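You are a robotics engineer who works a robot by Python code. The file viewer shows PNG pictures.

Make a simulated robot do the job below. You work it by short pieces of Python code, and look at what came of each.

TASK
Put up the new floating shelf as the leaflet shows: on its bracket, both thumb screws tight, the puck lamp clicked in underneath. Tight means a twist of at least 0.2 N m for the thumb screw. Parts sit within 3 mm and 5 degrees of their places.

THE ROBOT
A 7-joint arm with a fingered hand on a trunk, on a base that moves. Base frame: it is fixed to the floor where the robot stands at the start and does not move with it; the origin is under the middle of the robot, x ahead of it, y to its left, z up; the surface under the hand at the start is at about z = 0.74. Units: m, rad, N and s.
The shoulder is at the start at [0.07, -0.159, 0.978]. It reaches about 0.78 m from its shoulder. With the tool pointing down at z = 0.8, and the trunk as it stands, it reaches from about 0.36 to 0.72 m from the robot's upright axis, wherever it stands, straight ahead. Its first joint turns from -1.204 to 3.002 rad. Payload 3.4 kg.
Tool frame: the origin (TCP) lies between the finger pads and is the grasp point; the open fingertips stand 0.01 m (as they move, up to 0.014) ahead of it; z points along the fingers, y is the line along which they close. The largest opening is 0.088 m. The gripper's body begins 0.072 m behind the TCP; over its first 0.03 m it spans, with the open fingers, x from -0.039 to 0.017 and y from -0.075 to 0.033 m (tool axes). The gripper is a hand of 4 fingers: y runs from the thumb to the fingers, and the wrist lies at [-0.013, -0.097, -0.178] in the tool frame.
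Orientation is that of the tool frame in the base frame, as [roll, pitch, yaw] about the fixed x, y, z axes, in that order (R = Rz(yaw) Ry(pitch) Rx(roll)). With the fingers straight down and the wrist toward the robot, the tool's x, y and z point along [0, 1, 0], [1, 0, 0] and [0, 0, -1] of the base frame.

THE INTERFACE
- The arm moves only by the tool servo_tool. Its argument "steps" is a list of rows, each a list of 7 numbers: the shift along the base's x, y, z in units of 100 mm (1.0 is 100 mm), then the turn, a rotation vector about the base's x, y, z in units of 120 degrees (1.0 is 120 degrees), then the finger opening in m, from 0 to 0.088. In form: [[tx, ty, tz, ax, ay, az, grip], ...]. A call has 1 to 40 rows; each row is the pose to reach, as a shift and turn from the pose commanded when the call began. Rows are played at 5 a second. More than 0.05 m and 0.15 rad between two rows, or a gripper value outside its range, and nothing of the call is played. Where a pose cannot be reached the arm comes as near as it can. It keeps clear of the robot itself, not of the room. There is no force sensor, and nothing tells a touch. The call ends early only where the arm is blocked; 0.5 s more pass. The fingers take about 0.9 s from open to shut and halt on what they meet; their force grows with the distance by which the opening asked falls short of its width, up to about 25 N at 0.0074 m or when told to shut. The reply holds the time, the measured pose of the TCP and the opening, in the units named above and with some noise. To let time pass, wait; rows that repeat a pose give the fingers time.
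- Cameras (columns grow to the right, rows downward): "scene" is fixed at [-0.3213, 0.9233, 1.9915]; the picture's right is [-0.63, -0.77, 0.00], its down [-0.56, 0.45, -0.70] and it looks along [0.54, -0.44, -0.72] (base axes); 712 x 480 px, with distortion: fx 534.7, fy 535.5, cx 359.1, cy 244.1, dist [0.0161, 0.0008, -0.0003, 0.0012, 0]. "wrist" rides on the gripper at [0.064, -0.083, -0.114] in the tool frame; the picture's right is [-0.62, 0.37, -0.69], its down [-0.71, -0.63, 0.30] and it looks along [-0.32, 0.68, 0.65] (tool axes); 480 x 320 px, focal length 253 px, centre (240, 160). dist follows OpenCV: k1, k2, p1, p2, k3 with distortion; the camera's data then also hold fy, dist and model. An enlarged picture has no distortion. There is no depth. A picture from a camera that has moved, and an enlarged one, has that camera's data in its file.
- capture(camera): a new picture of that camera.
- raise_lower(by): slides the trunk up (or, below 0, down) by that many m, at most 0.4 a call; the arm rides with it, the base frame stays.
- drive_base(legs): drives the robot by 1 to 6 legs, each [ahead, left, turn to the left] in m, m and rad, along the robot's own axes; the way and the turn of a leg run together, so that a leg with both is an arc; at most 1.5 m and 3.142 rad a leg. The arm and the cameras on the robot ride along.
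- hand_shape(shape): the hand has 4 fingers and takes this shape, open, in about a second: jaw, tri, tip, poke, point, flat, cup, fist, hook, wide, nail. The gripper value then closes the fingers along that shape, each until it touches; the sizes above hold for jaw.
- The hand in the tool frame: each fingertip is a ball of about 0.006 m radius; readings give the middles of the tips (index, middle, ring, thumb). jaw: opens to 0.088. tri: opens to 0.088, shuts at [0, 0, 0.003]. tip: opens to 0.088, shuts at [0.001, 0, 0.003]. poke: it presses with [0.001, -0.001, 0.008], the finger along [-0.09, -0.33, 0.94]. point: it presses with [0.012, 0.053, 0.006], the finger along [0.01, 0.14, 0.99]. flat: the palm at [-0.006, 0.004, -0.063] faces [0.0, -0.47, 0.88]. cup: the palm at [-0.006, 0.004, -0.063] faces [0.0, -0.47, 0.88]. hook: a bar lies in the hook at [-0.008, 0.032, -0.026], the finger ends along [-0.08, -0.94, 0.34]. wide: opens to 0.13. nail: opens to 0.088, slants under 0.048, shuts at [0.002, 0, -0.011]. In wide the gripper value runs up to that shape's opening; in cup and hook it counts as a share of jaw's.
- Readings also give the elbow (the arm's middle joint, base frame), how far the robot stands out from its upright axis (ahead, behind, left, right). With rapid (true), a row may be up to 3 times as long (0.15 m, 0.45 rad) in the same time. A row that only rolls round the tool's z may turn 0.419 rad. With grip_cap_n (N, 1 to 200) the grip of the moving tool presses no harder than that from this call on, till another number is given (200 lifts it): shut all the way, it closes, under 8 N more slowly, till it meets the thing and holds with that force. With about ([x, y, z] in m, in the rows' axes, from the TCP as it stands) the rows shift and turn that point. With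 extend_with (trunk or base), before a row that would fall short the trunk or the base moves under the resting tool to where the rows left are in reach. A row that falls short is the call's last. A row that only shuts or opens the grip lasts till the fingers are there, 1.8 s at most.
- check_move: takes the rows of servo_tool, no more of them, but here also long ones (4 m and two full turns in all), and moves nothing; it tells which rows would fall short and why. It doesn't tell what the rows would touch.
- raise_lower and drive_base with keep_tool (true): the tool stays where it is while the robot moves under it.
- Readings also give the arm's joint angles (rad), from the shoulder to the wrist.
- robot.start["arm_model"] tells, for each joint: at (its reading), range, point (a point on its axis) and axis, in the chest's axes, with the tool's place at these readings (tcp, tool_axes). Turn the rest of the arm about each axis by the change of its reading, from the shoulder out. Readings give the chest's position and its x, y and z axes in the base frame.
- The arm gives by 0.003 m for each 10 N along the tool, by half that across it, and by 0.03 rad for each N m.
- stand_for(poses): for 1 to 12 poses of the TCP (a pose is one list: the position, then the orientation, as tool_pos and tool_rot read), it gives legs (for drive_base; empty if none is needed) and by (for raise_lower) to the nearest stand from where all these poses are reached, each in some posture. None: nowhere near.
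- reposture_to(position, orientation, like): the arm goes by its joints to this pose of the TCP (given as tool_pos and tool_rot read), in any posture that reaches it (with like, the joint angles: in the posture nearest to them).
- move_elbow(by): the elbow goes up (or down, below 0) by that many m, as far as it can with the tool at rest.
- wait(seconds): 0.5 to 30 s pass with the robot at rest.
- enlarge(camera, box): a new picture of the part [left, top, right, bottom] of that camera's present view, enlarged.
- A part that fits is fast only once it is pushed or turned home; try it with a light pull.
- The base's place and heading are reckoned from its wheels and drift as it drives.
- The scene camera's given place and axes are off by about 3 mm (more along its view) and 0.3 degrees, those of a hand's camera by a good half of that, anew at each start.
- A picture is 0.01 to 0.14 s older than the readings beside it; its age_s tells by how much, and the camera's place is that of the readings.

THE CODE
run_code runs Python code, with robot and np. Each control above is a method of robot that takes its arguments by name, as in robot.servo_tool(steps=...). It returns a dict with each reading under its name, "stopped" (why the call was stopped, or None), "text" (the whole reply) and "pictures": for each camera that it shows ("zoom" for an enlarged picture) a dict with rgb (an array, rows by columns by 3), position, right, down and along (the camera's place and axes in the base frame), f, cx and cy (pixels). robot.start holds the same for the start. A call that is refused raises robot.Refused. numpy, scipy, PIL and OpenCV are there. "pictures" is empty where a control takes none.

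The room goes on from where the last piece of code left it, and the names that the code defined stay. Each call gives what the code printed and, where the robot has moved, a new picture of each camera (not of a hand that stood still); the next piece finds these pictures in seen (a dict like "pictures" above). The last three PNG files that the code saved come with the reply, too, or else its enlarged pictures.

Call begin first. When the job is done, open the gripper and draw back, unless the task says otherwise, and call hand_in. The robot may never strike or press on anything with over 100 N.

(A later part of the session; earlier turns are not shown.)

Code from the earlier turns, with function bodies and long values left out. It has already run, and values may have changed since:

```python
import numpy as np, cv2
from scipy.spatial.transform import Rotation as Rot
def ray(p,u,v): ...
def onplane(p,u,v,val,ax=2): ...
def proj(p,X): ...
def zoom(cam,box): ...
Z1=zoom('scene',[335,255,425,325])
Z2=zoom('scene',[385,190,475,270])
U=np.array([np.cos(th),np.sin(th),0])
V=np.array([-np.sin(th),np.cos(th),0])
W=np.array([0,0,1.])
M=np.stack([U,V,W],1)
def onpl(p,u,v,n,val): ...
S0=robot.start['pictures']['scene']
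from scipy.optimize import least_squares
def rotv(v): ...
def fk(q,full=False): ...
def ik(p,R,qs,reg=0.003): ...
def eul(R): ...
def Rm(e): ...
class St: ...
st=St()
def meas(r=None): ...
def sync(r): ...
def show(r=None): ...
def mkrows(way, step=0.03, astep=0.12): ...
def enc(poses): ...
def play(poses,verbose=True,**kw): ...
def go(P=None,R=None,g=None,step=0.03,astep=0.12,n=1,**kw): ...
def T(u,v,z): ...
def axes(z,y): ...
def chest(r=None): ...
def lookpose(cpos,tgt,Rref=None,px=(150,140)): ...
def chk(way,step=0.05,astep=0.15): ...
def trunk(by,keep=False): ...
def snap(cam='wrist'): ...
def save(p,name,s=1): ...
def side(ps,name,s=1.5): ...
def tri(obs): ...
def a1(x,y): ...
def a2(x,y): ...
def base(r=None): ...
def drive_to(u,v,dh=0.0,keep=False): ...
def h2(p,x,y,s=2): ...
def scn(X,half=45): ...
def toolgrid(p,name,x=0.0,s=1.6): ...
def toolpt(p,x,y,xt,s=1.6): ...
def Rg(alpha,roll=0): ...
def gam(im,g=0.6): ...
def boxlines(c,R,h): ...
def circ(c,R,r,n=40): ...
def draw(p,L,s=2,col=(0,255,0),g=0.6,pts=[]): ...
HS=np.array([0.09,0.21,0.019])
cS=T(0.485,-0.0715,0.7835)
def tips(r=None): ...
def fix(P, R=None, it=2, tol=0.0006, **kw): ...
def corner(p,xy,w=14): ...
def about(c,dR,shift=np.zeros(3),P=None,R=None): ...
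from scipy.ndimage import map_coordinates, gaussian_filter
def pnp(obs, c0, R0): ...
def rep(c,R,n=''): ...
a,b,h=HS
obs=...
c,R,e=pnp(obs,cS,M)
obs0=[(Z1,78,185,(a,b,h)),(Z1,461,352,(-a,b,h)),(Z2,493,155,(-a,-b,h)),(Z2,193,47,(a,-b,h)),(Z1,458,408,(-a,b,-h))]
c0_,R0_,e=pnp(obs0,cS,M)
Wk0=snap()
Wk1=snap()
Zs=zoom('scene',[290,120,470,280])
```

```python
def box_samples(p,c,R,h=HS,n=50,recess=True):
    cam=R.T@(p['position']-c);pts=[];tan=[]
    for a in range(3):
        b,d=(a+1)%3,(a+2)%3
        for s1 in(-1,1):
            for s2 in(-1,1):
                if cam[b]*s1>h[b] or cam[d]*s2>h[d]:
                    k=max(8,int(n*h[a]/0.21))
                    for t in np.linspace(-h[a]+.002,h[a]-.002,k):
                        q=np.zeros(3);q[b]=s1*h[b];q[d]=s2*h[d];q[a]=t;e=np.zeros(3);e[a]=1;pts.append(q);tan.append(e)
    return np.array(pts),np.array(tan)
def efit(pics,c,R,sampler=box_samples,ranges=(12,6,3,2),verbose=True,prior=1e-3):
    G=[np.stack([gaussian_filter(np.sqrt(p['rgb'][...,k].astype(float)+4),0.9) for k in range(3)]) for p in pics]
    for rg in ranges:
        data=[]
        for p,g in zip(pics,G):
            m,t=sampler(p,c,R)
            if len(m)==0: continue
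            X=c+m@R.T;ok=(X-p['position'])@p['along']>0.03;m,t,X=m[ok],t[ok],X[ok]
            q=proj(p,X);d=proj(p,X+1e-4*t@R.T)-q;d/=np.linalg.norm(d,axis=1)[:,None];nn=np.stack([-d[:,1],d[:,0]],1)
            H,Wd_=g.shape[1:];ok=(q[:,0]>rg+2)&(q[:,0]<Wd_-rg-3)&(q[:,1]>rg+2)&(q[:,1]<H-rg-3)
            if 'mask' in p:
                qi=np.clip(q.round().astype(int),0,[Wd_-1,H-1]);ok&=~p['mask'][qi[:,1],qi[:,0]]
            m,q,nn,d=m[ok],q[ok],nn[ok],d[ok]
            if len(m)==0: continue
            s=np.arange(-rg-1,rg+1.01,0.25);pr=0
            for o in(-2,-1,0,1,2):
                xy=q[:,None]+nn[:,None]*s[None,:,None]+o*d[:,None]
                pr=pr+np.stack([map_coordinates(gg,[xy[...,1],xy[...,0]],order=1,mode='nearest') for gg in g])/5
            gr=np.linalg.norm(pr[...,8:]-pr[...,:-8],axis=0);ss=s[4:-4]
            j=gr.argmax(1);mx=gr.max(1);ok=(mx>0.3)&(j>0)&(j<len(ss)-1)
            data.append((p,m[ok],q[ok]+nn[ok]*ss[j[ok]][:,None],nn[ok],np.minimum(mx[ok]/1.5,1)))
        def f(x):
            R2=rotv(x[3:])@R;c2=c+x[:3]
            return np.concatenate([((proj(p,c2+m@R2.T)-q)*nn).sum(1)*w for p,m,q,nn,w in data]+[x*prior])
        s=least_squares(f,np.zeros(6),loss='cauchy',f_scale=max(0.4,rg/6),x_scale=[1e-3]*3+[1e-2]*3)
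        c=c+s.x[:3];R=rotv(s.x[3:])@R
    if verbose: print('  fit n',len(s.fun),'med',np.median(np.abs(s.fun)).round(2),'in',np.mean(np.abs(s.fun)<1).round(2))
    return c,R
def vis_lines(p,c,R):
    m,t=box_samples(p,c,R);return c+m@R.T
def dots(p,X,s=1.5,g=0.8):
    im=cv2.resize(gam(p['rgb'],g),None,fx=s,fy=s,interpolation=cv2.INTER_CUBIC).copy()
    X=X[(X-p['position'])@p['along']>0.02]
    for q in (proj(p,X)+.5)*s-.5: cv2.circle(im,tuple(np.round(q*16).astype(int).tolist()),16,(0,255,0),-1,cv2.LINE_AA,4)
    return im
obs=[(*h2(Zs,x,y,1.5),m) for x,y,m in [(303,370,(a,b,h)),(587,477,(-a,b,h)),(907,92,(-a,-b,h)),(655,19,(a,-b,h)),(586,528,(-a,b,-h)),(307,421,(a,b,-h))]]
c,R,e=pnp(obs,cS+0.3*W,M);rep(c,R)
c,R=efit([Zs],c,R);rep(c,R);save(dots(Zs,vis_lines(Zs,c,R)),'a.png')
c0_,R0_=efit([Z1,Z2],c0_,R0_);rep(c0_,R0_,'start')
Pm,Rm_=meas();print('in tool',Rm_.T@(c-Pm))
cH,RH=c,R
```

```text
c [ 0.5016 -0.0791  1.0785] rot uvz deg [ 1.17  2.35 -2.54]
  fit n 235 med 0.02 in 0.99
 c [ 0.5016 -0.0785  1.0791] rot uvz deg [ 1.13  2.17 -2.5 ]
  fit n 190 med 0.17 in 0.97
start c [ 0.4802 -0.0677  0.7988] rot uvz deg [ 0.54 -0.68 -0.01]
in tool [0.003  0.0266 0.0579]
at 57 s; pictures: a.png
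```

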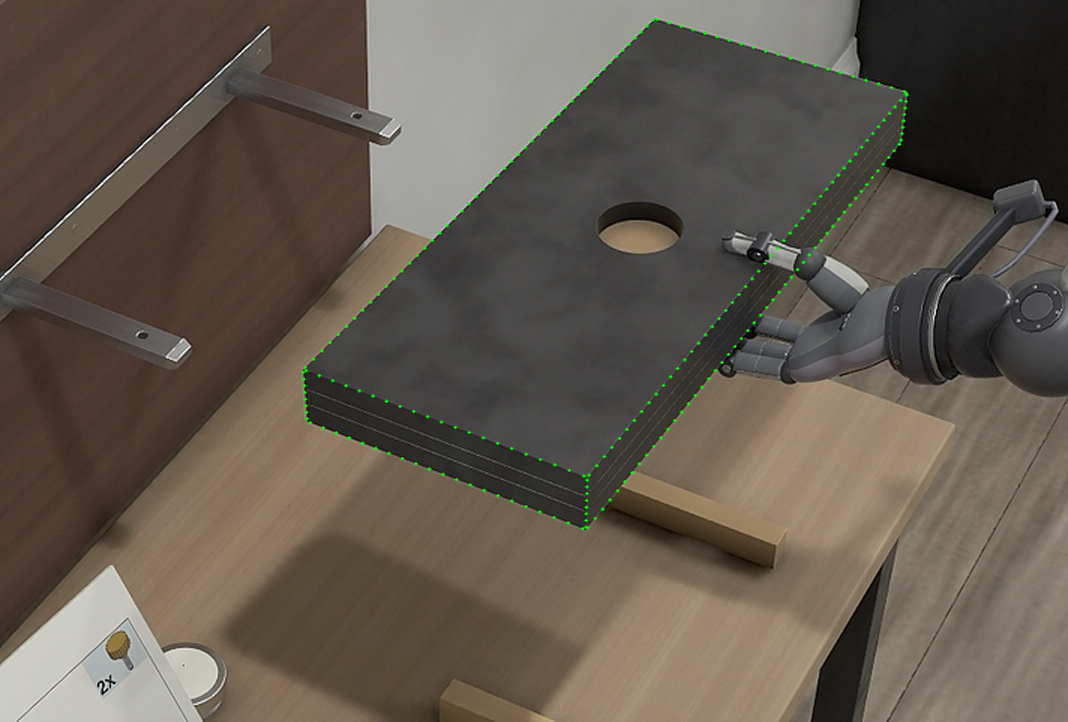

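```python
Pb=meas()[0]
r=drive_to(-0.035,0.055,dh=base()[1])
print(st.r['fingertips'])
def bbox(c,R,m=6,h=HS):
    X=np.array([c+R@(h*[i,j,k]) for i in(-1,1) for j in(-1,1) for k in(-1,1)]);q=proj(S0,X)
    return [max(0,q[:,0].min()-m),max(0,q[:,1].min()-m),min(712,q[:,0].max()+m),min(480,q[:,1].max()+m)]
def track(c,R,name='a.png',rg=(24,12,6,3,2),m=10):
    z=zoom('scene',bbox(c,R,m));c,R=efit([z],c,R,ranges=rg);rep(c,R);save(dots(z,vis_lines(z,c,R)),name);return c,R,z
cH,RH,Zs=track(cH+meas()[0]-Pb,RH)
```

```text
t 59.4 uvz [ 0.6323 -0.055   1.0859] cmd-err mm [0. 0. 0.] deg [0. 0. 0.] open 0.0373 q [ 2.21  0.5   0.68  1.82 -2.72 -0.84 -1.06] stop None
base (array([-0.031 ,  0.0571]), np.float64(0.0010275645612475293))
[[0.0048, 0.0325, 0.0027], [-0.0087, 0.0327, 0.0032], [-0.0229, 0.0316, -0.0002], [0.0012, -0.0146, 0.0015]]
  fit n 236 med 0.24 in 0.98
 c [ 0.6961 -0.0604  1.0792] rot uvz deg [ 1.3   2.17 -2.81]
at 59 s; pictures: scene, wrist, a.png
```

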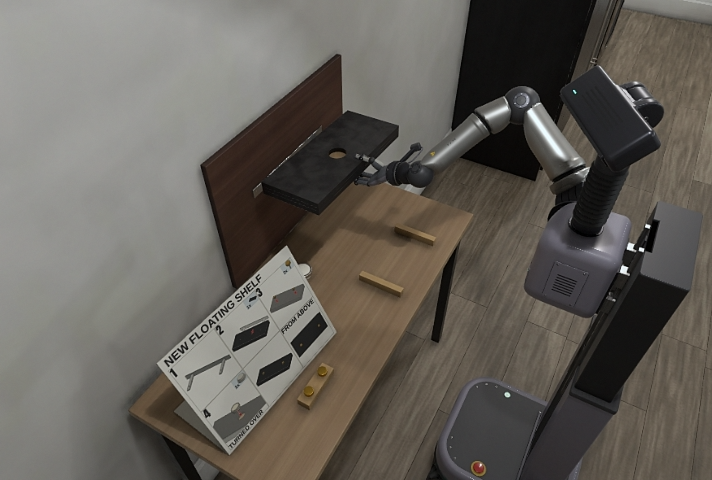

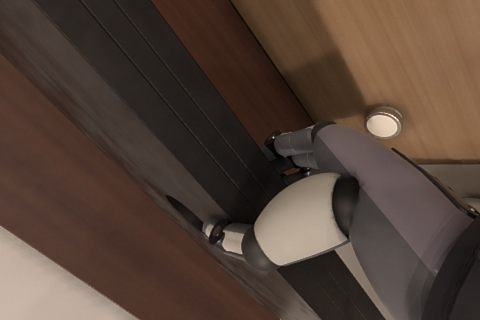

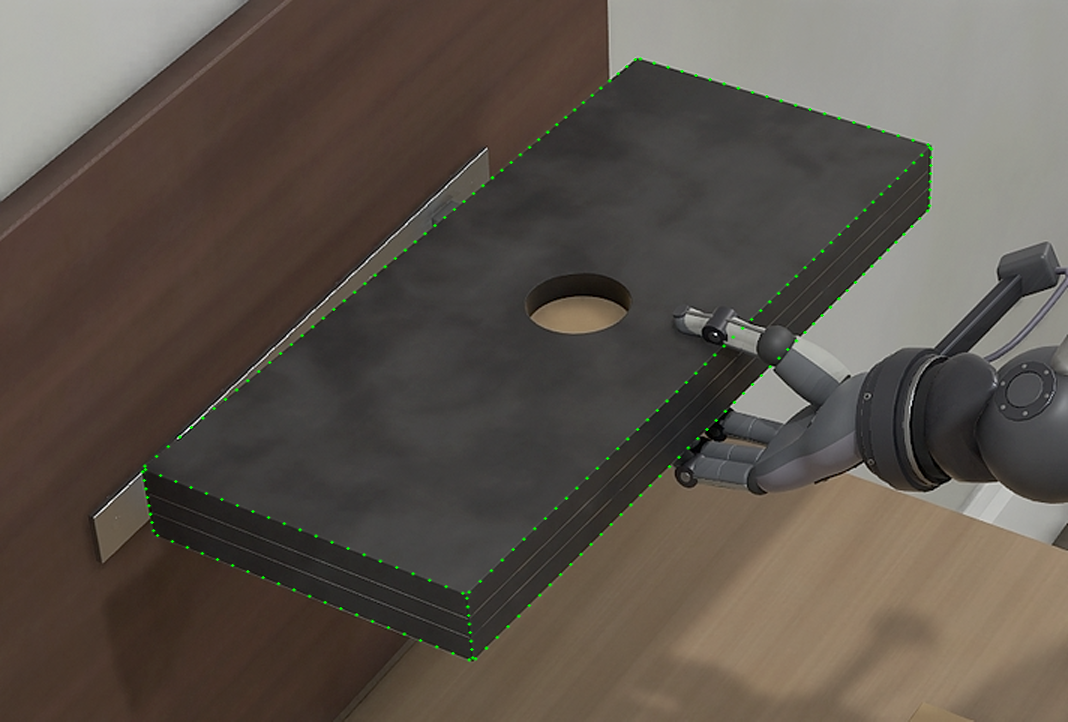

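```python
def moveobj(c,R,c2,R2,**kw):
    dR=R2@R.T; return go(c2+dR@(st.P-c),dR@st.R,**kw)
c2=T(0.752,-0.056,1.056)
dR=M@RH.T
r=robot.check_move(steps=enc(mkrows([(c2+dR@(st.P-cH),dR@st.R,None),(c2+dR@(st.P-cH)-0.02*W,None,None)],0.02,0.15)));print(r['text'])
moveobj(cH,RH,c2,M,step=0.008)
cH,RH,Zs=track(c2,M)
```

```text
would fall short: row 5 (row 5: joint 5 at its end (1 is at the shoulder); short by 0.015 m and 0.0 rad; another posture of the arm reaches the last pose; with extend_with the robot looks for a place from which the rows are in reach)
fingertips at the last pose, as now bent (base frame): [[0.671, 0.208, 1.01], [0.665, 0.221, 1.01], [0.657, 0.232, 1.01], [0.653, 0.205, 1.055]]
t 62.2 uvz [ 0.6849 -0.0538  1.0602] cmd-err mm [-2.9 -0.2  0. ] deg [-0.22  0.41  0.01] open 0.0373 q [ 2.04  0.42  0.69  1.55 -2.84 -0.71 -1.03] stop None
  fit n 231 med 0.2 in 0.99
 c [ 0.7499 -0.0573  1.0539] rot uvz deg [-1.43  0.06 -0.59]
at 62 s; pictures: scene, wrist, a.png
```

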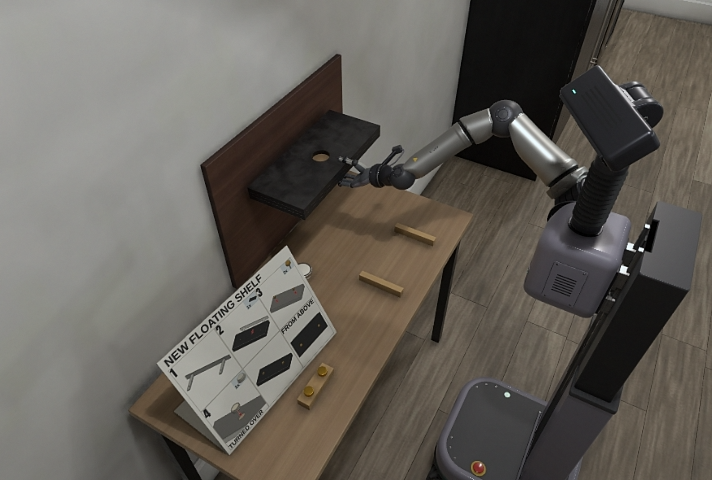

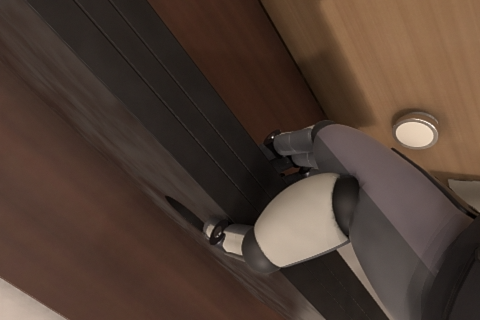

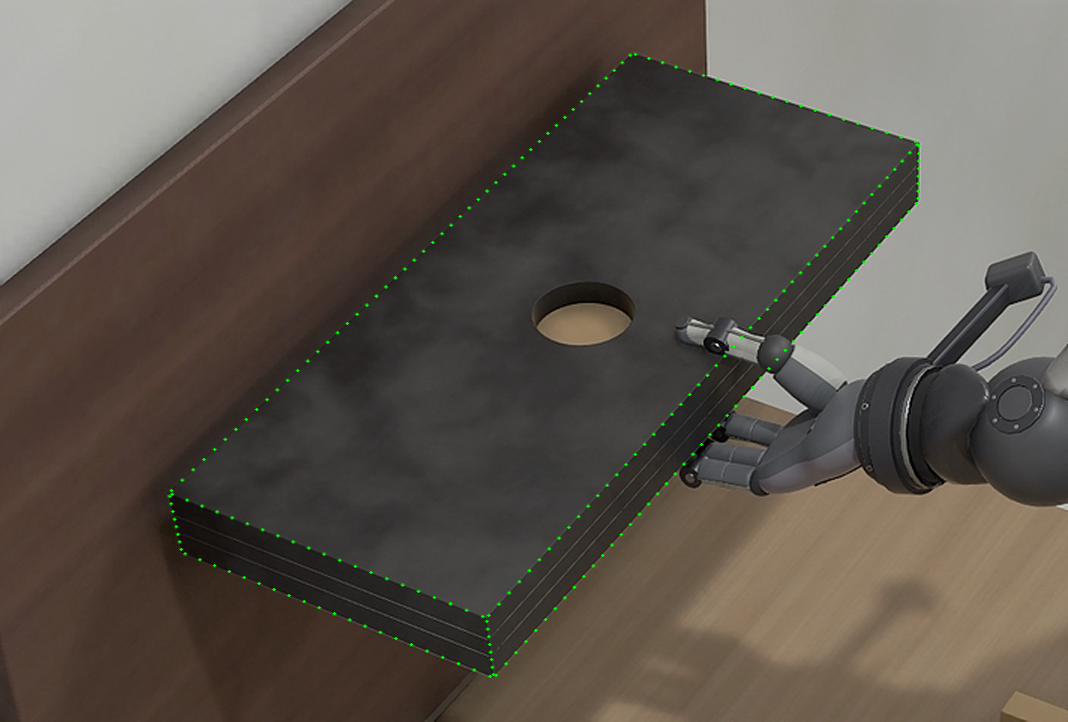

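```python
trunk(-0.015)
cH,RH,Zs=track(cH-0.014*W,RH)
print(st.r['fingertips'])
```

```text
t 63.0 uvz [ 0.6845 -0.055   1.0444] cmd-err mm [0. 0. 0.] deg [0. 0. 0.] open 0.0376 q [ 2.05  0.42  0.68  1.55 -2.84 -0.71 -1.03] stop None
  fit n 233 med 0.22 in 0.99
 c [ 0.7489 -0.057   1.0396] rot uvz deg [-0.01  0.5  -0.12]
[[0.0057, 0.0329, 0.0032], [-0.0087, 0.0327, 0.0032], [-0.0233, 0.0332, 0.0023], [0.0015, -0.015, 0.0009]]
at 63 s; pictures: scene, wrist, a.png
```

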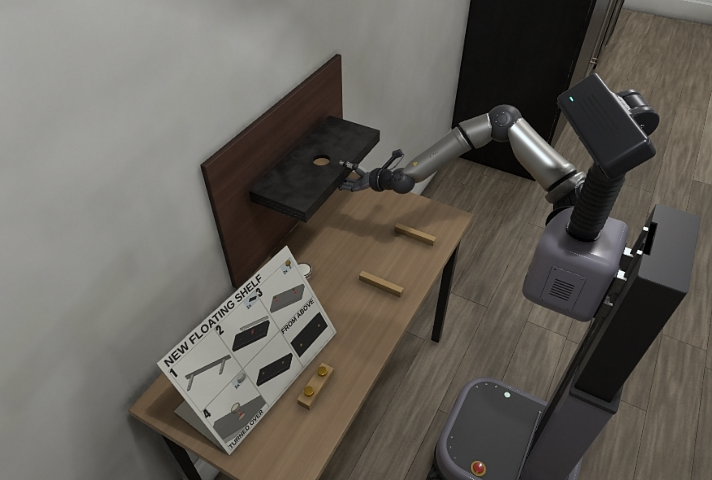

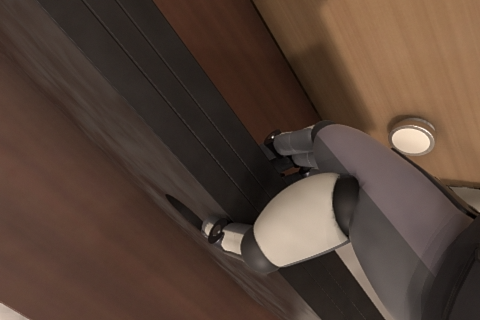

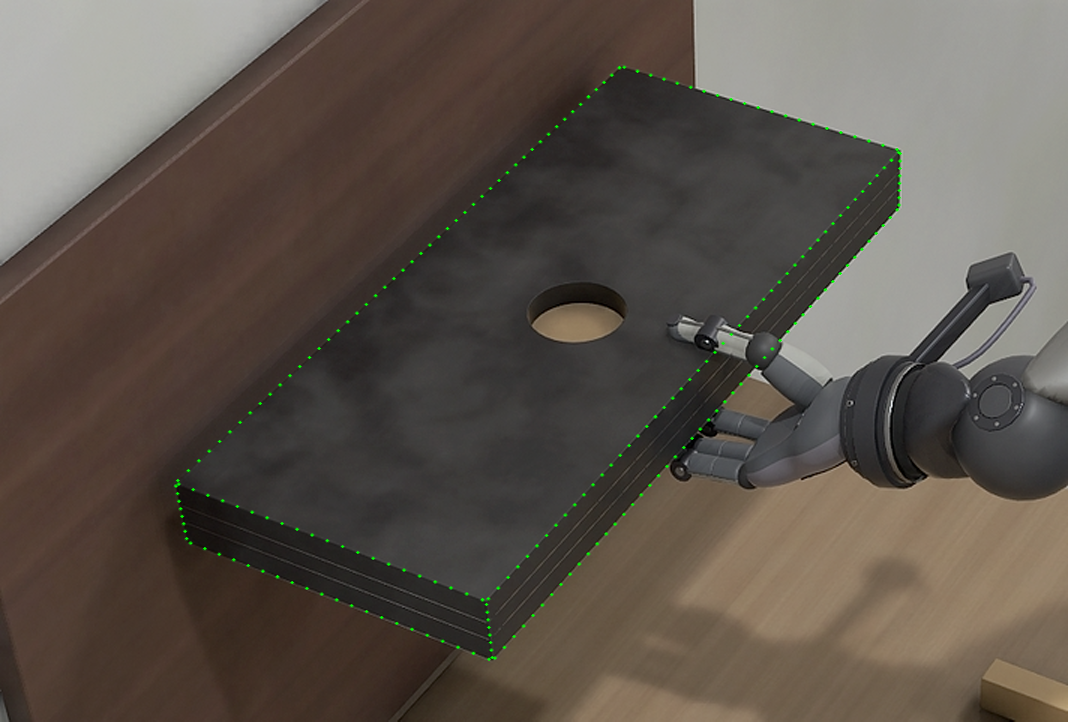

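```python
st.g=0.03
go(g=0.066,n=8)
print(st.r['fingertips'])
cH,RH,Zs=track(cH,RH,rg=(8,4,2))
cRest,RRest=cH.copy(),RH.copy()
Wm=snap();save(draw(Wm,boxlines(cH,RH,HS),2.5,pts=tips()),'b.png')
```

```text
t 66.0 uvz [ 0.684  -0.0553  1.0446] cmd-err mm [-0.5 -0.2  0.2] deg [ 0.19 -0.45  0.07] open 0.0646 q [ 2.02  0.44  0.71  1.54 -2.86 -0.71 -1.04] stop None
[[0.0051, 0.0389, 0.0033], [-0.0082, 0.0395, 0.0034], [-0.0235, 0.0402, 0.0003], [0.0, -0.0401, 0.002]]
  fit n 237 med 0.19 in 1.0
 c [ 0.7488 -0.0571  1.0376] rot uvz deg [-0.12 -0.33 -0.67]
at 66 s; pictures: scene, wrist, a.png, b.png
```

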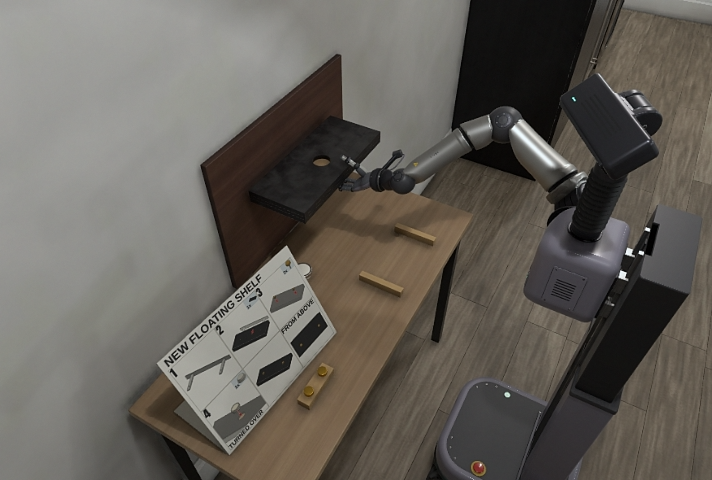

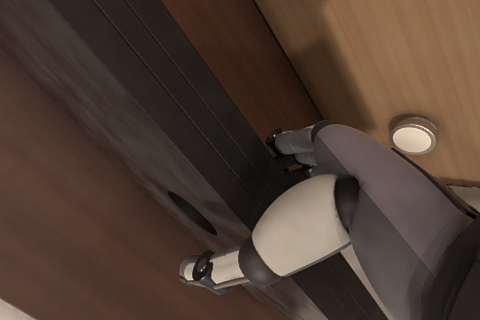

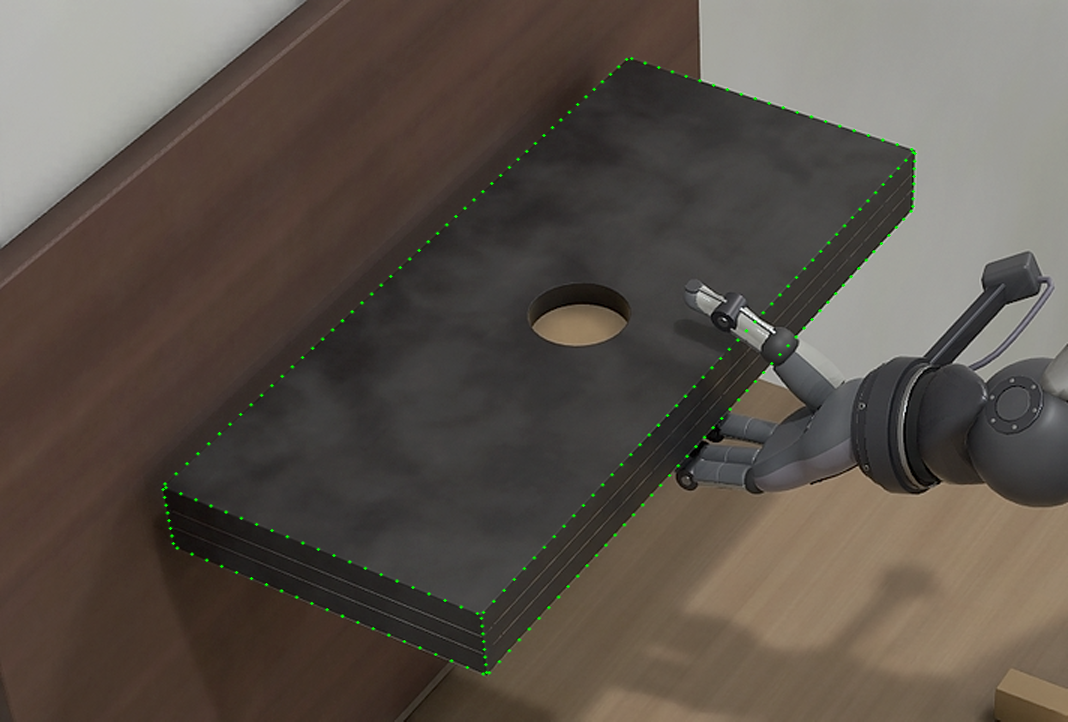

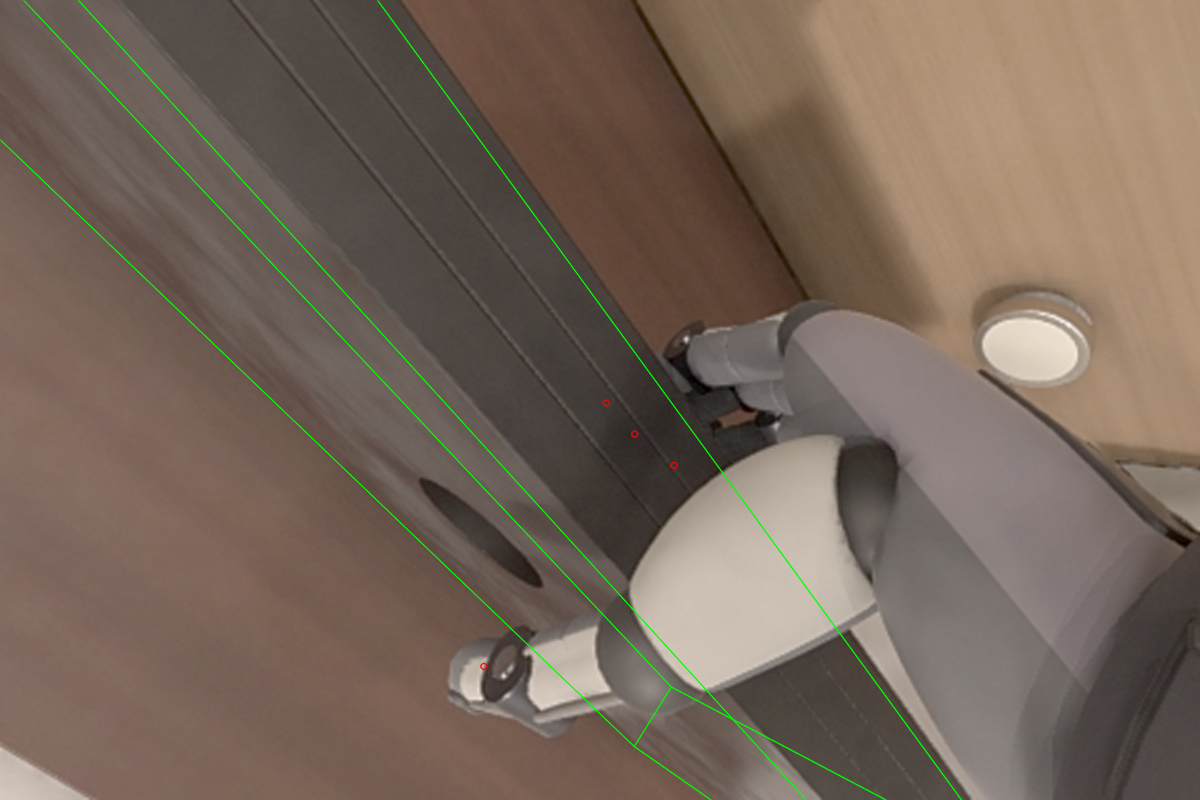

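```python
go(T(0.68,-0.055,1.040),Rg(0),g=0.07,step=0.005,astep=0.05)
def longrows(way):
    # way: list of (P,R); subdivide to <=0.35 rad,0.08 m
    return enc(mkrows([(P,R,None) for P,R in way],0.1,0.35))
def spin(e,phi):
    z=U*np.cos(np.radians(e))-W*np.sin(np.radians(e)); return rotv(z*np.radians(phi))@Rg(e)
def rows_abs(poses):
    out=[];prev=np.zeros(3)
    for P,R in poses:
        rv=Rot.from_matrix(R@st.R.T).as_rotvec();n=np.linalg.norm(rv)
        if n>1e-6:
            alt=rv/n*(n-2*np.pi)
            if np.linalg.norm(alt-prev)<np.linalg.norm(rv-prev): rv=alt
        prev=rv;out.append([*((P-st.P)*10).tolist(),*(rv/np.radians(120)).tolist(),st.g])
    return out
for e in (45,65):
  for sg in (1,-1):
    Pf=T(0.47,-0.08,1.06)
    poses=[(T(0.70,-0.055,1.06),Rg(0)),(T(0.55,-0.07,1.06),Rg(0))]+[(Pf,Rg(e*k/3)) for k in (1,2,3)]+[(Pf,spin(e,sg*k*20)) for k in range(1,10)]+[(Pf,spin(e-(e+8)*k/4,180)) for k in (1,2,3,4)]+[(T(0.57,-0.05,1.02),spin(-8,180)),(T(0.65,-0.05,1.02),spin(-8,180)),(T(0.72,-0.05,1.02),spin(-8,180))]
    r=robot.check_move(steps=rows_abs(poses));print(e,sg,r['text'].split('\n')[0])
print(st.r['chest position'])
```

```text
t 68.0 uvz [ 0.68   -0.0549  1.0408] cmd-err mm [0.  0.1 0.8] deg [ 0.11 -0.62 -0.01] open 0.0692 q [ 2.21  0.27  0.54  1.45 -1.96 -0.48 -1.55] stop None
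45 1 every row is in reach
45 -1 would fall short: row 14, 15, 16, 17, 18, 19 (row 14: joint 4, 5, 7 at its end (1 is at the shoulder); short by 0.001 m and 0.192 rad; another posture of the arm reaches the last pose; with extend_with the robot looks for a place from which the rows are in reach)
65 1 every row is in reach
65 -1 would fall short: row 8, 9, 10, 11, 12, 13, 14, 15, 16, 17, 18, 19, 20 (row 8: joint 6, 7 at its end (1 is at the shoulder); short by 0.001 m and 0.052 rad; another posture of the arm reaches the last pose; with extend_with the robot looks for a place from which the rows are in reach)
[-0.0484, 0.0375, 1.1288]
at 68 s; pictures: scene, wrist
```

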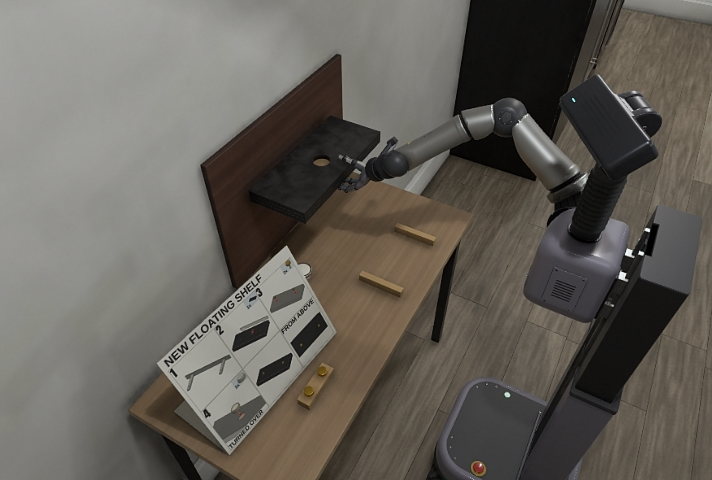

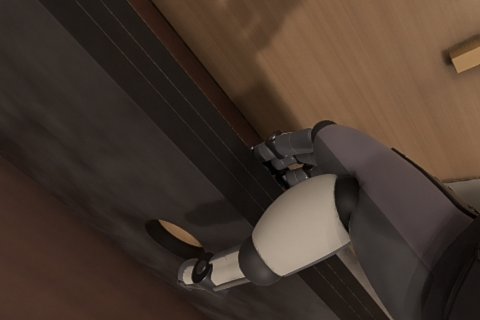

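```python
def fitcircle(p,c,R,r,ranges=(10,5,3),arc=(0,2*np.pi),n=72,fixr=False):
    g=np.stack([gaussian_filter(np.sqrt(p['rgb'][...,k].astype(float)+4),0.9) for k in range(3)])
    for rg in ranges:
        t=np.linspace(*arc,n,endpoint=False);dirs=np.outer(np.cos(t),R[:,0])+np.outer(np.sin(t),R[:,1]);tg=np.cross(R[:,2],dirs)
        X=c+r*dirs;q=proj(p,X);d=proj(p,X+1e-4*tg)-q;d/=np.linalg.norm(d,axis=1)[:,None];nn=np.stack([-d[:,1],d[:,0]],1)
        s=np.arange(-rg-1,rg+1.01,0.25);pr=0
        for o in(-1,0,1):
            xy=q[:,None]+nn[:,None]*s[None,:,None]+o*d[:,None]
            pr=pr+np.stack([map_coordinates(gg,[xy[...,1],xy[...,0]],order=1,mode='nearest') for gg in g])/3
        gr=np.linalg.norm(pr[...,8:]-pr[...,:-8],axis=0);ss=s[4:-4];j=gr.argmax(1);ok=(gr.max(1)>0.25)&(j>0)&(j<len(ss)-1)
        qq=q+nn*ss[j][:,None]
        def f(x): return np.r_[((proj(p,c+R[:,0]*x[0]+R[:,1]*x[1]+(r+(0 if fixr else x[2]))*dirs[ok])-qq[ok])*nn[ok]).sum(1),x[2]*1e-3]
        s=least_squares(f,np.zeros(3),loss='cauchy',f_scale=max(.5,rg/6),x_scale=1e-3)
        c=c+R[:,0]*s.x[0]+R[:,1]*s.x[1];r=r+(0 if fixr else s.x[2])
    return c,r,(int(ok.sum()),round(float(np.median(np.abs(s.fun))),2))
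cH,RH,Zs=track(cH,RH,rg=(8,4,2))
cc=cH+RH@[-0.01,0,0.019]
zc=scn(cc,20);c1,r1,e=fitcircle(zc,cc,RH,0.0255,ranges=(16,8,4));print('recess in shelf',RH.T@(c1-cH),r1,e)
save(dots(zc,circ(c1,RH,r1),1.2),'b.png')
```

```text
fit n 234 med 0.21 in 1.0
 c [ 0.7488 -0.057   1.0377] rot uvz deg [-0.12 -0.32 -0.67]
recess in shelf [-0.0106  0.0004  0.019 ] 0.02568364186062272 (71, 0.43)
at 68 s; pictures: a.png, b.png
```

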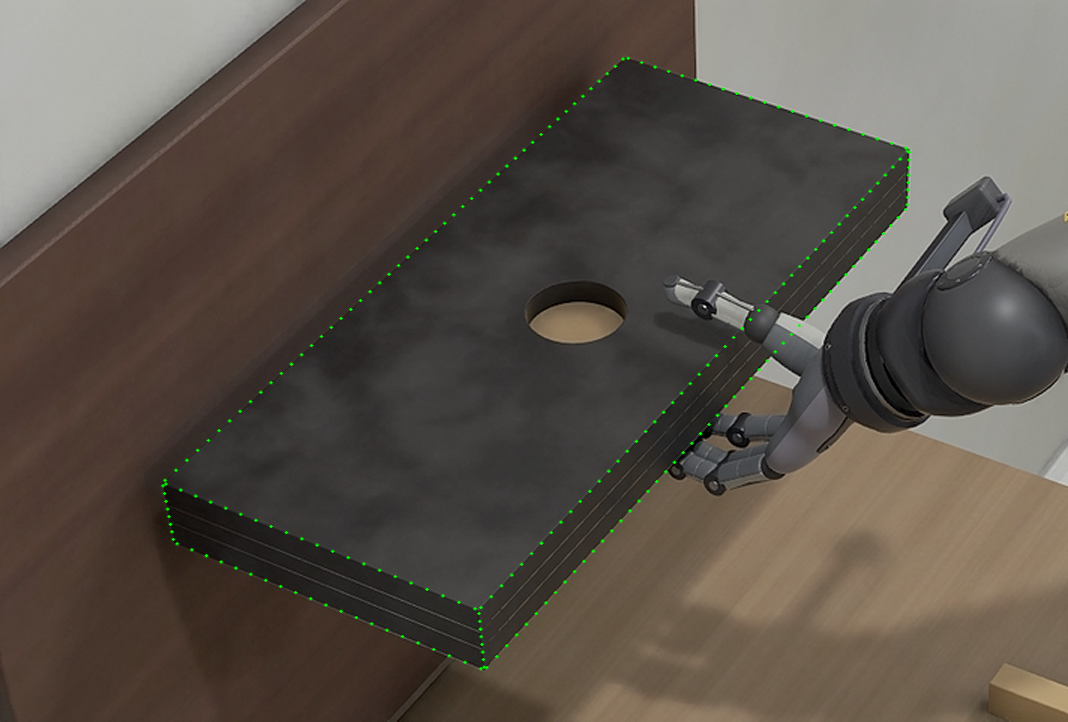

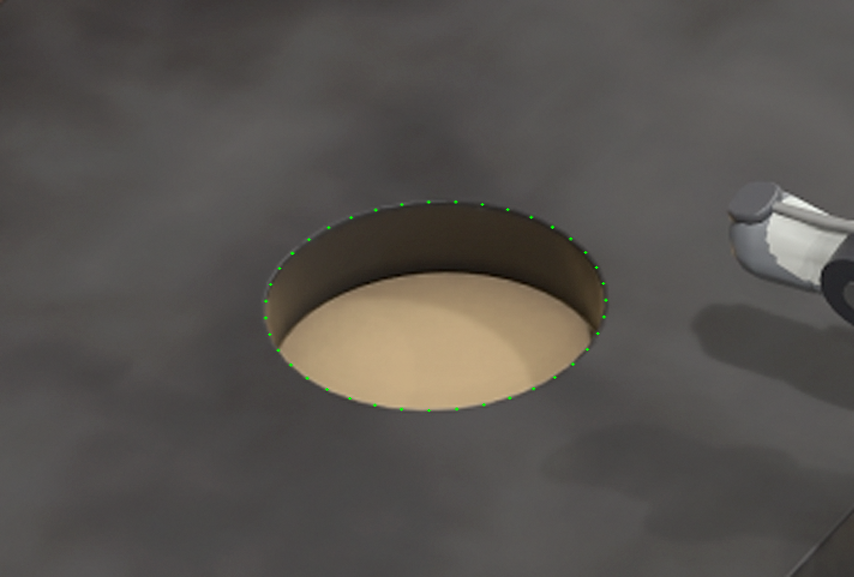

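```python
RC=np.array([-0.010,0,0.019]);RR=0.0257
def shelf_samples(p,c,R):
    m,t=box_samples(p,c,R,n=120);cam=R.T@(p['position']-c)
    if cam[2]>0.019:
        a=np.linspace(0,2*np.pi,60,endpoint=False)
        m=np.vstack([m,RC+RR*np.stack([np.cos(a),np.sin(a),0*a],1)]);t=np.vstack([t,np.stack([-np.sin(a),np.cos(a),0*a],1)])
    return m,t
def handmask(p,poly=[(175,255),(245,235),(255,190),(228,165),(245,138),(325,115),(480,190),(480,320),(385,320),(345,255),(265,290),(175,295)]):
    k=np.zeros(p['rgb'].shape[:2],np.uint8);s=p['f']/252.7
    q=(np.array(poly)-[240,160])*s+[p['cx'],p['cy']];cv2.fillPoly(k,[q.round().astype(np.int32)],1);p['mask']=k>0;return p
Wm=handmask(snap());Wz=handmask(zoom('wrist',[100,170,260,280]))
cW,RW=efit([Wm,Wz],cH-0.003*W,RH,shelf_samples,ranges=(8,5,3,2),prior=30);rep(cW,RW)
m,_=shelf_samples(Wm,cW,RW);save(dots(Wm,cW+m@RW.T,2.5,0.6),'a.png');save(dots(Wz,cW+m@RW.T,2,0.6),'b.png')
print('floor',)
c2_,r2,e=fitcircle(zc,c1-0.0135*W,RH,RR,ranges=(8,4),arc=(-2.2,0.2),fixr=True);print(RH.T@(c2_-c1),e)
```

```text
fit n 210 med 0.25 in 0.96
 c [ 0.7502 -0.0449  1.0341] rot uvz deg [ 0.32 -0.38 -0.22]
floor
[ 0.0001 -0.     -0.0135] (70, 0.05)
at 68 s; pictures: a.png, b.png
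```

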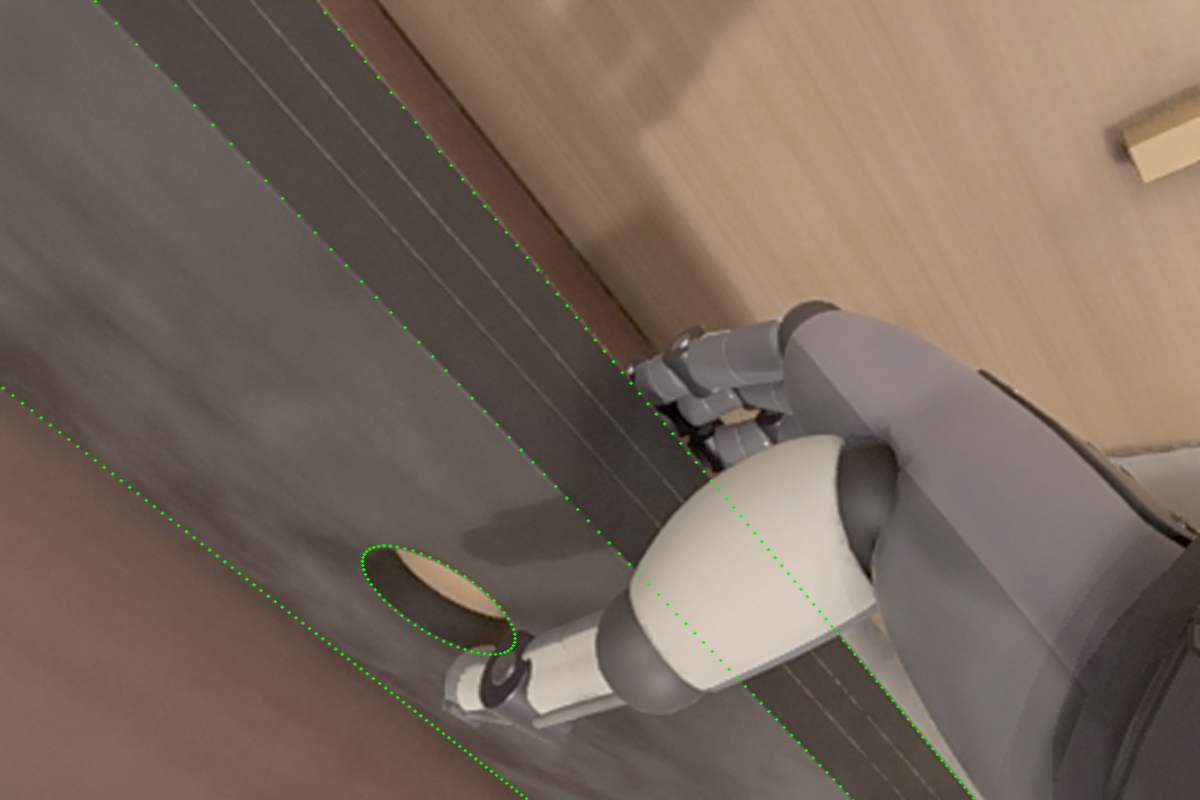

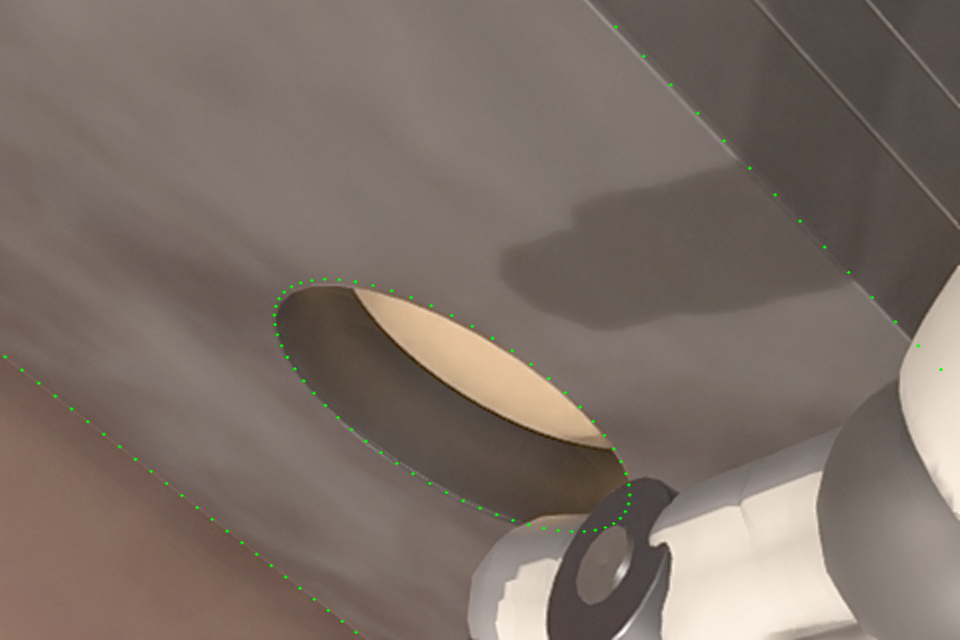

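```python
go(st.P+T(0.0,0.006,-0.005),g=0.056,step=0.004)
fix(T(0.69,-0.049,1.035),Rg(0),it=1)
go(st.P+0.015*U,step=0.004)
print(st.r['fingertips'])
go(g=0.036,n=6)
go(g=0.0,n=3);go(n=2)
print(st.r['fingertips'])
cH,RH,Zs=track(cH,RH,rg=(8,4,2))
Hs=scn(st.P,30);save(gam(Hs['rgb'],0.8),'b.png',1.3)
```

```text
t 69.0 uvz [ 0.6797 -0.0479  1.035 ] cmd-err mm [-0.3  1.1 -0. ] deg [ 0.11 -0.56 -0.01] open 0.0523 q [ 2.2   0.26  0.54  1.45 -1.98 -0.48 -1.52] stop None
t 70.0 uvz [ 0.6893 -0.0483  1.0357] cmd-err mm [-1.   1.7  0.7] deg [ 0.06 -0.66  0.09] open 0.056 q [ 2.18  0.24  0.54  1.39 -1.9  -0.46 -1.61] stop None
t 71.5 uvz [ 0.7054 -0.0485  1.0361] cmd-err mm [0.1 1.6 1.1] deg [ 0.   -0.72  0.04] open 0.056 q [ 2.14  0.21  0.54  1.29 -1.8  -0.44 -1.72] stop None
[[0.005, 0.0341, 0.0035], [-0.0087, 0.0345, 0.0029], [-0.0228, 0.0353, -0.0001], [-0.0003, -0.0336, 0.0029]]
t 73.7 uvz [ 0.7056 -0.0491  1.0365] cmd-err mm [0.3 1.  1.5] deg [-0.06 -0.61 -0.13] open 0.0356 q [ 2.14  0.21  0.54  1.29 -1.8  -0.44 -1.72] stop None
t 74.7 uvz [ 0.7057 -0.0494  1.0367] cmd-err mm [0.4 0.7 1.7] deg [-0.29 -0.66  0.1 ] open 0.0299 q [ 2.14  0.21  0.54  1.29 -1.8  -0.45 -1.72] stop None
t 75.2 uvz [ 0.7057 -0.0494  1.0367] cmd-err mm [0.4 0.7 1.7] deg [-0.17 -0.66 -0.13] open 0.0298 q [ 2.14  0.21  0.54  1.29 -1.8  -0.45 -1.72] stop None
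[[0.0049, 0.0238, 0.0023], [-0.01, 0.0244, 0.0026], [-0.0233, 0.0246, 0.0001], [0.0003, -0.0198, 0.0023]]
  fit n 226 med 0.19 in 0.98
 c [ 0.7486 -0.0568  1.0379] rot uvz deg [-0.1  -0.32 -0.67]
at 75 s; pictures: scene, wrist, a.png, b.png
```

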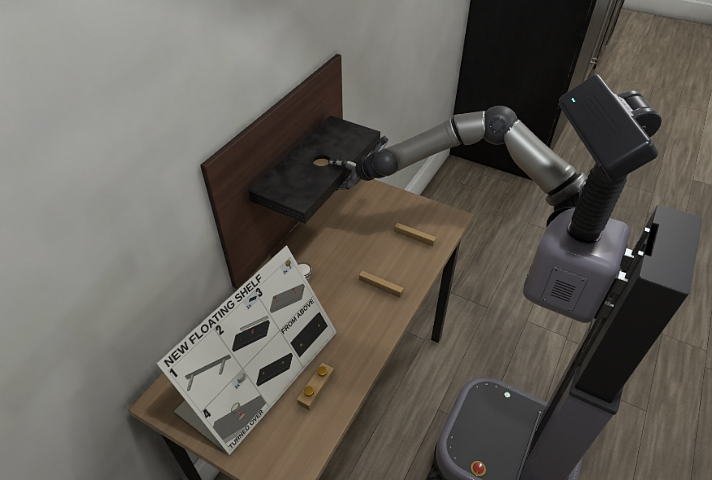

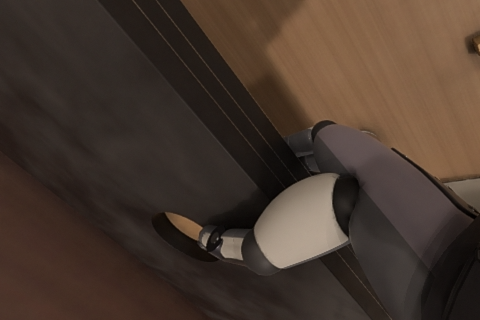

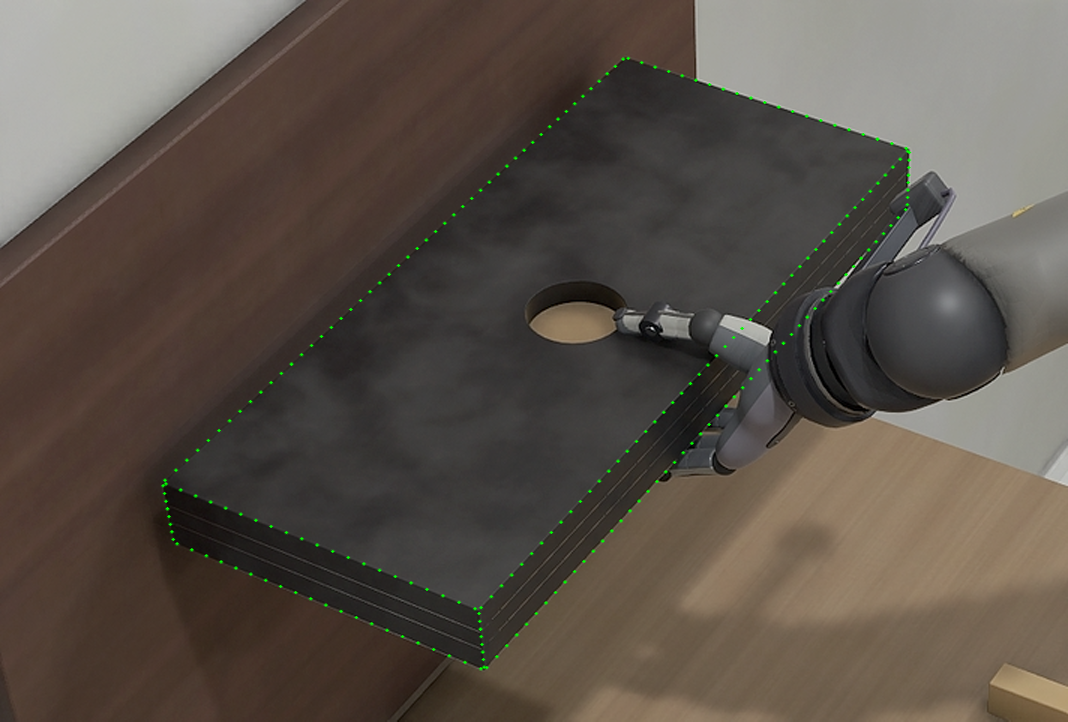

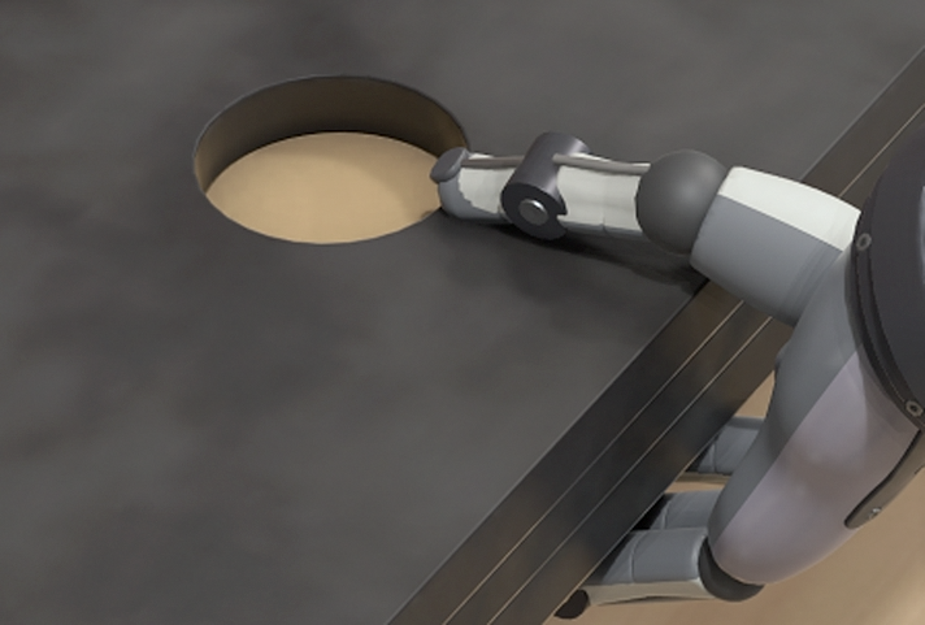

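```python
go(st.P+0.03*W-0.005*U,step=0.004)
print(st.r['fingertips'])
cH,RH,Zs=track(cH+0.024*W-0.005*U,rotv(V*0.08)@RH)
```

```text
t 77.4 uvz [ 0.7009 -0.0487  1.0641] cmd-err mm [ 0.6  1.4 -0.9] deg [ 0.11 -0.66 -0.02] open 0.0309 q [ 2.21  0.23  0.55  1.32 -1.71 -0.46 -1.8 ] stop None
[[0.0055, 0.0262, 0.0019], [-0.009, 0.0256, 0.0031], [-0.0232, 0.0258, 0.0002], [0.0003, -0.0198, 0.0023]]
  fit n 151 med 0.34 in 0.84
 c [ 0.7388 -0.0316  1.0783] rot uvz deg [1.55 8.15 1.63]
at 77 s; pictures: scene, wrist, a.png
```

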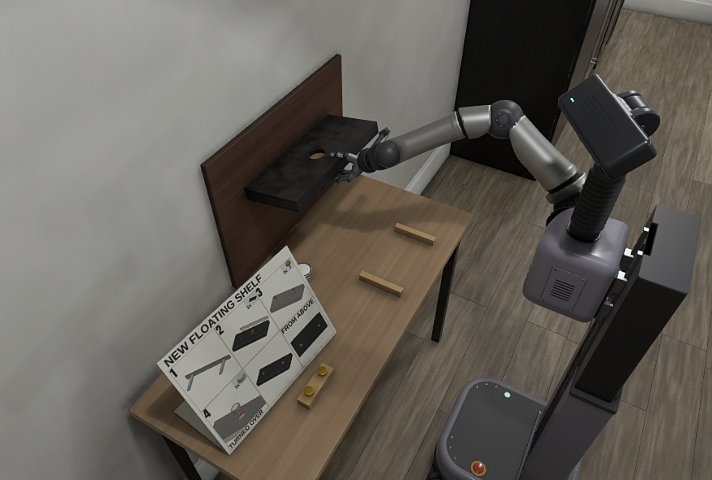

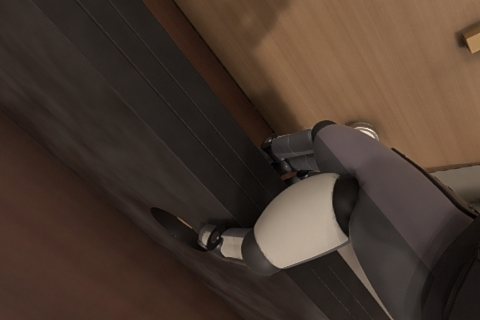

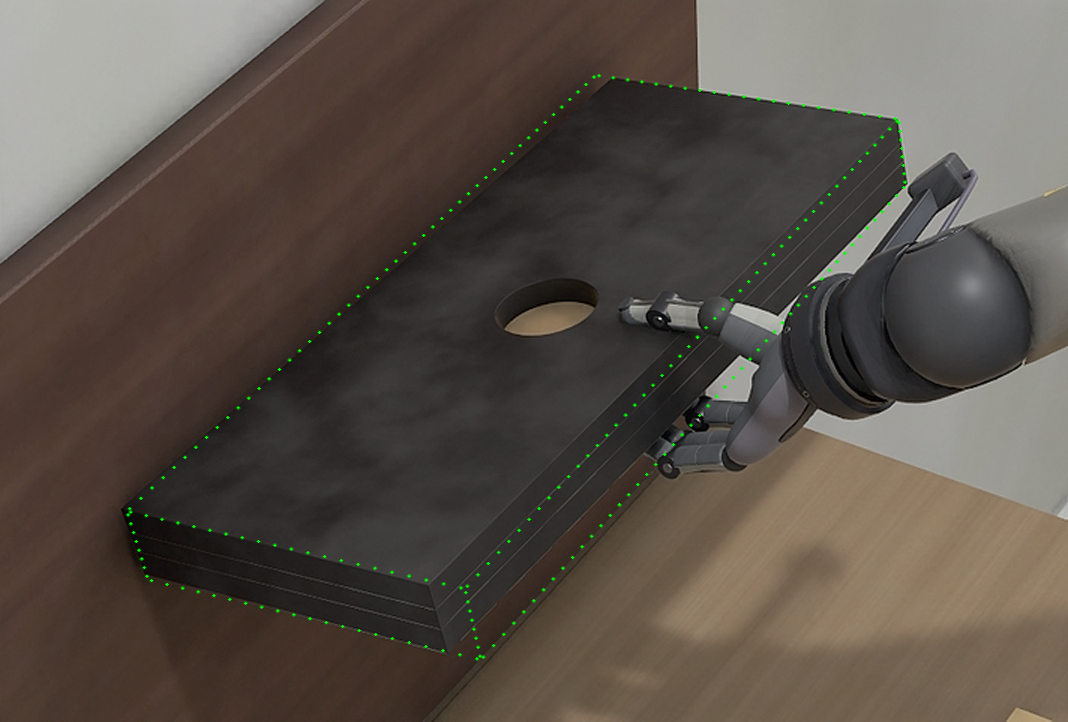

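```python
def manual(p,lst,c,R,s=1.5):
    obs=[(*h2(p,x,y,s),np.array(m)*HS) for x,y,m in lst]
    c,R,e=pnp(obs,c,R);print(np.abs(e).max().round(1));c,R=efit([p],c,R,ranges=(5,3,2));rep(c,R);save(dots(p,vis_lines(p,c,R)),'a.png');return c,R
cH,RH=manual(Zs,[(122,509,(1,1,1)),(428,583,(-1,1,1)),(899,120,(-1,-1,1)),(612,78,(1,-1,1)),(446,651,(-1,1,-1)),(906,185,(-1,-1,-1))],cH,RH)
for s in (1,-1):print((cH+RH@[.09,s*.21,-.019])@M,(cH+RH@[.09,s*.21,.019])@M,(cH+RH@[.09,s*.13,-.019])@M)
OFF=T(0.001,0.010,-0.002)
def intool(c,R):
    Pm,Rm_=meas();print('front-edge mid in tool',(Rm_.T@(c+OFF+R@[-0.09,0,0]-Pm)*1000).round(1),'depth dir',Rm_.T@R[:,0],'long dir',Rm_.T@R[:,1])
intool(cH,RH)
```

```text
1.2
  fit n 238 med 0.22 in 0.97
 c [ 0.7598 -0.0571  1.054 ] rot uvz deg [ 0.04 10.2  -1.7 ]
[0.8512 0.1502 1.0189] [0.858  0.1501 1.0563] [0.8489 0.0703 1.0191]
[ 0.8388 -0.2696  1.0197] [ 0.8455 -0.2697  1.0571] [ 0.8411 -0.1896  1.0196]
front-edge mid in tool [ -4.3  -3.9 -28.6] depth dir [0.0293 0.1788 0.9834] long dir [-0.9996  0.002   0.0295]
at 77 s; pictures: a.png
```

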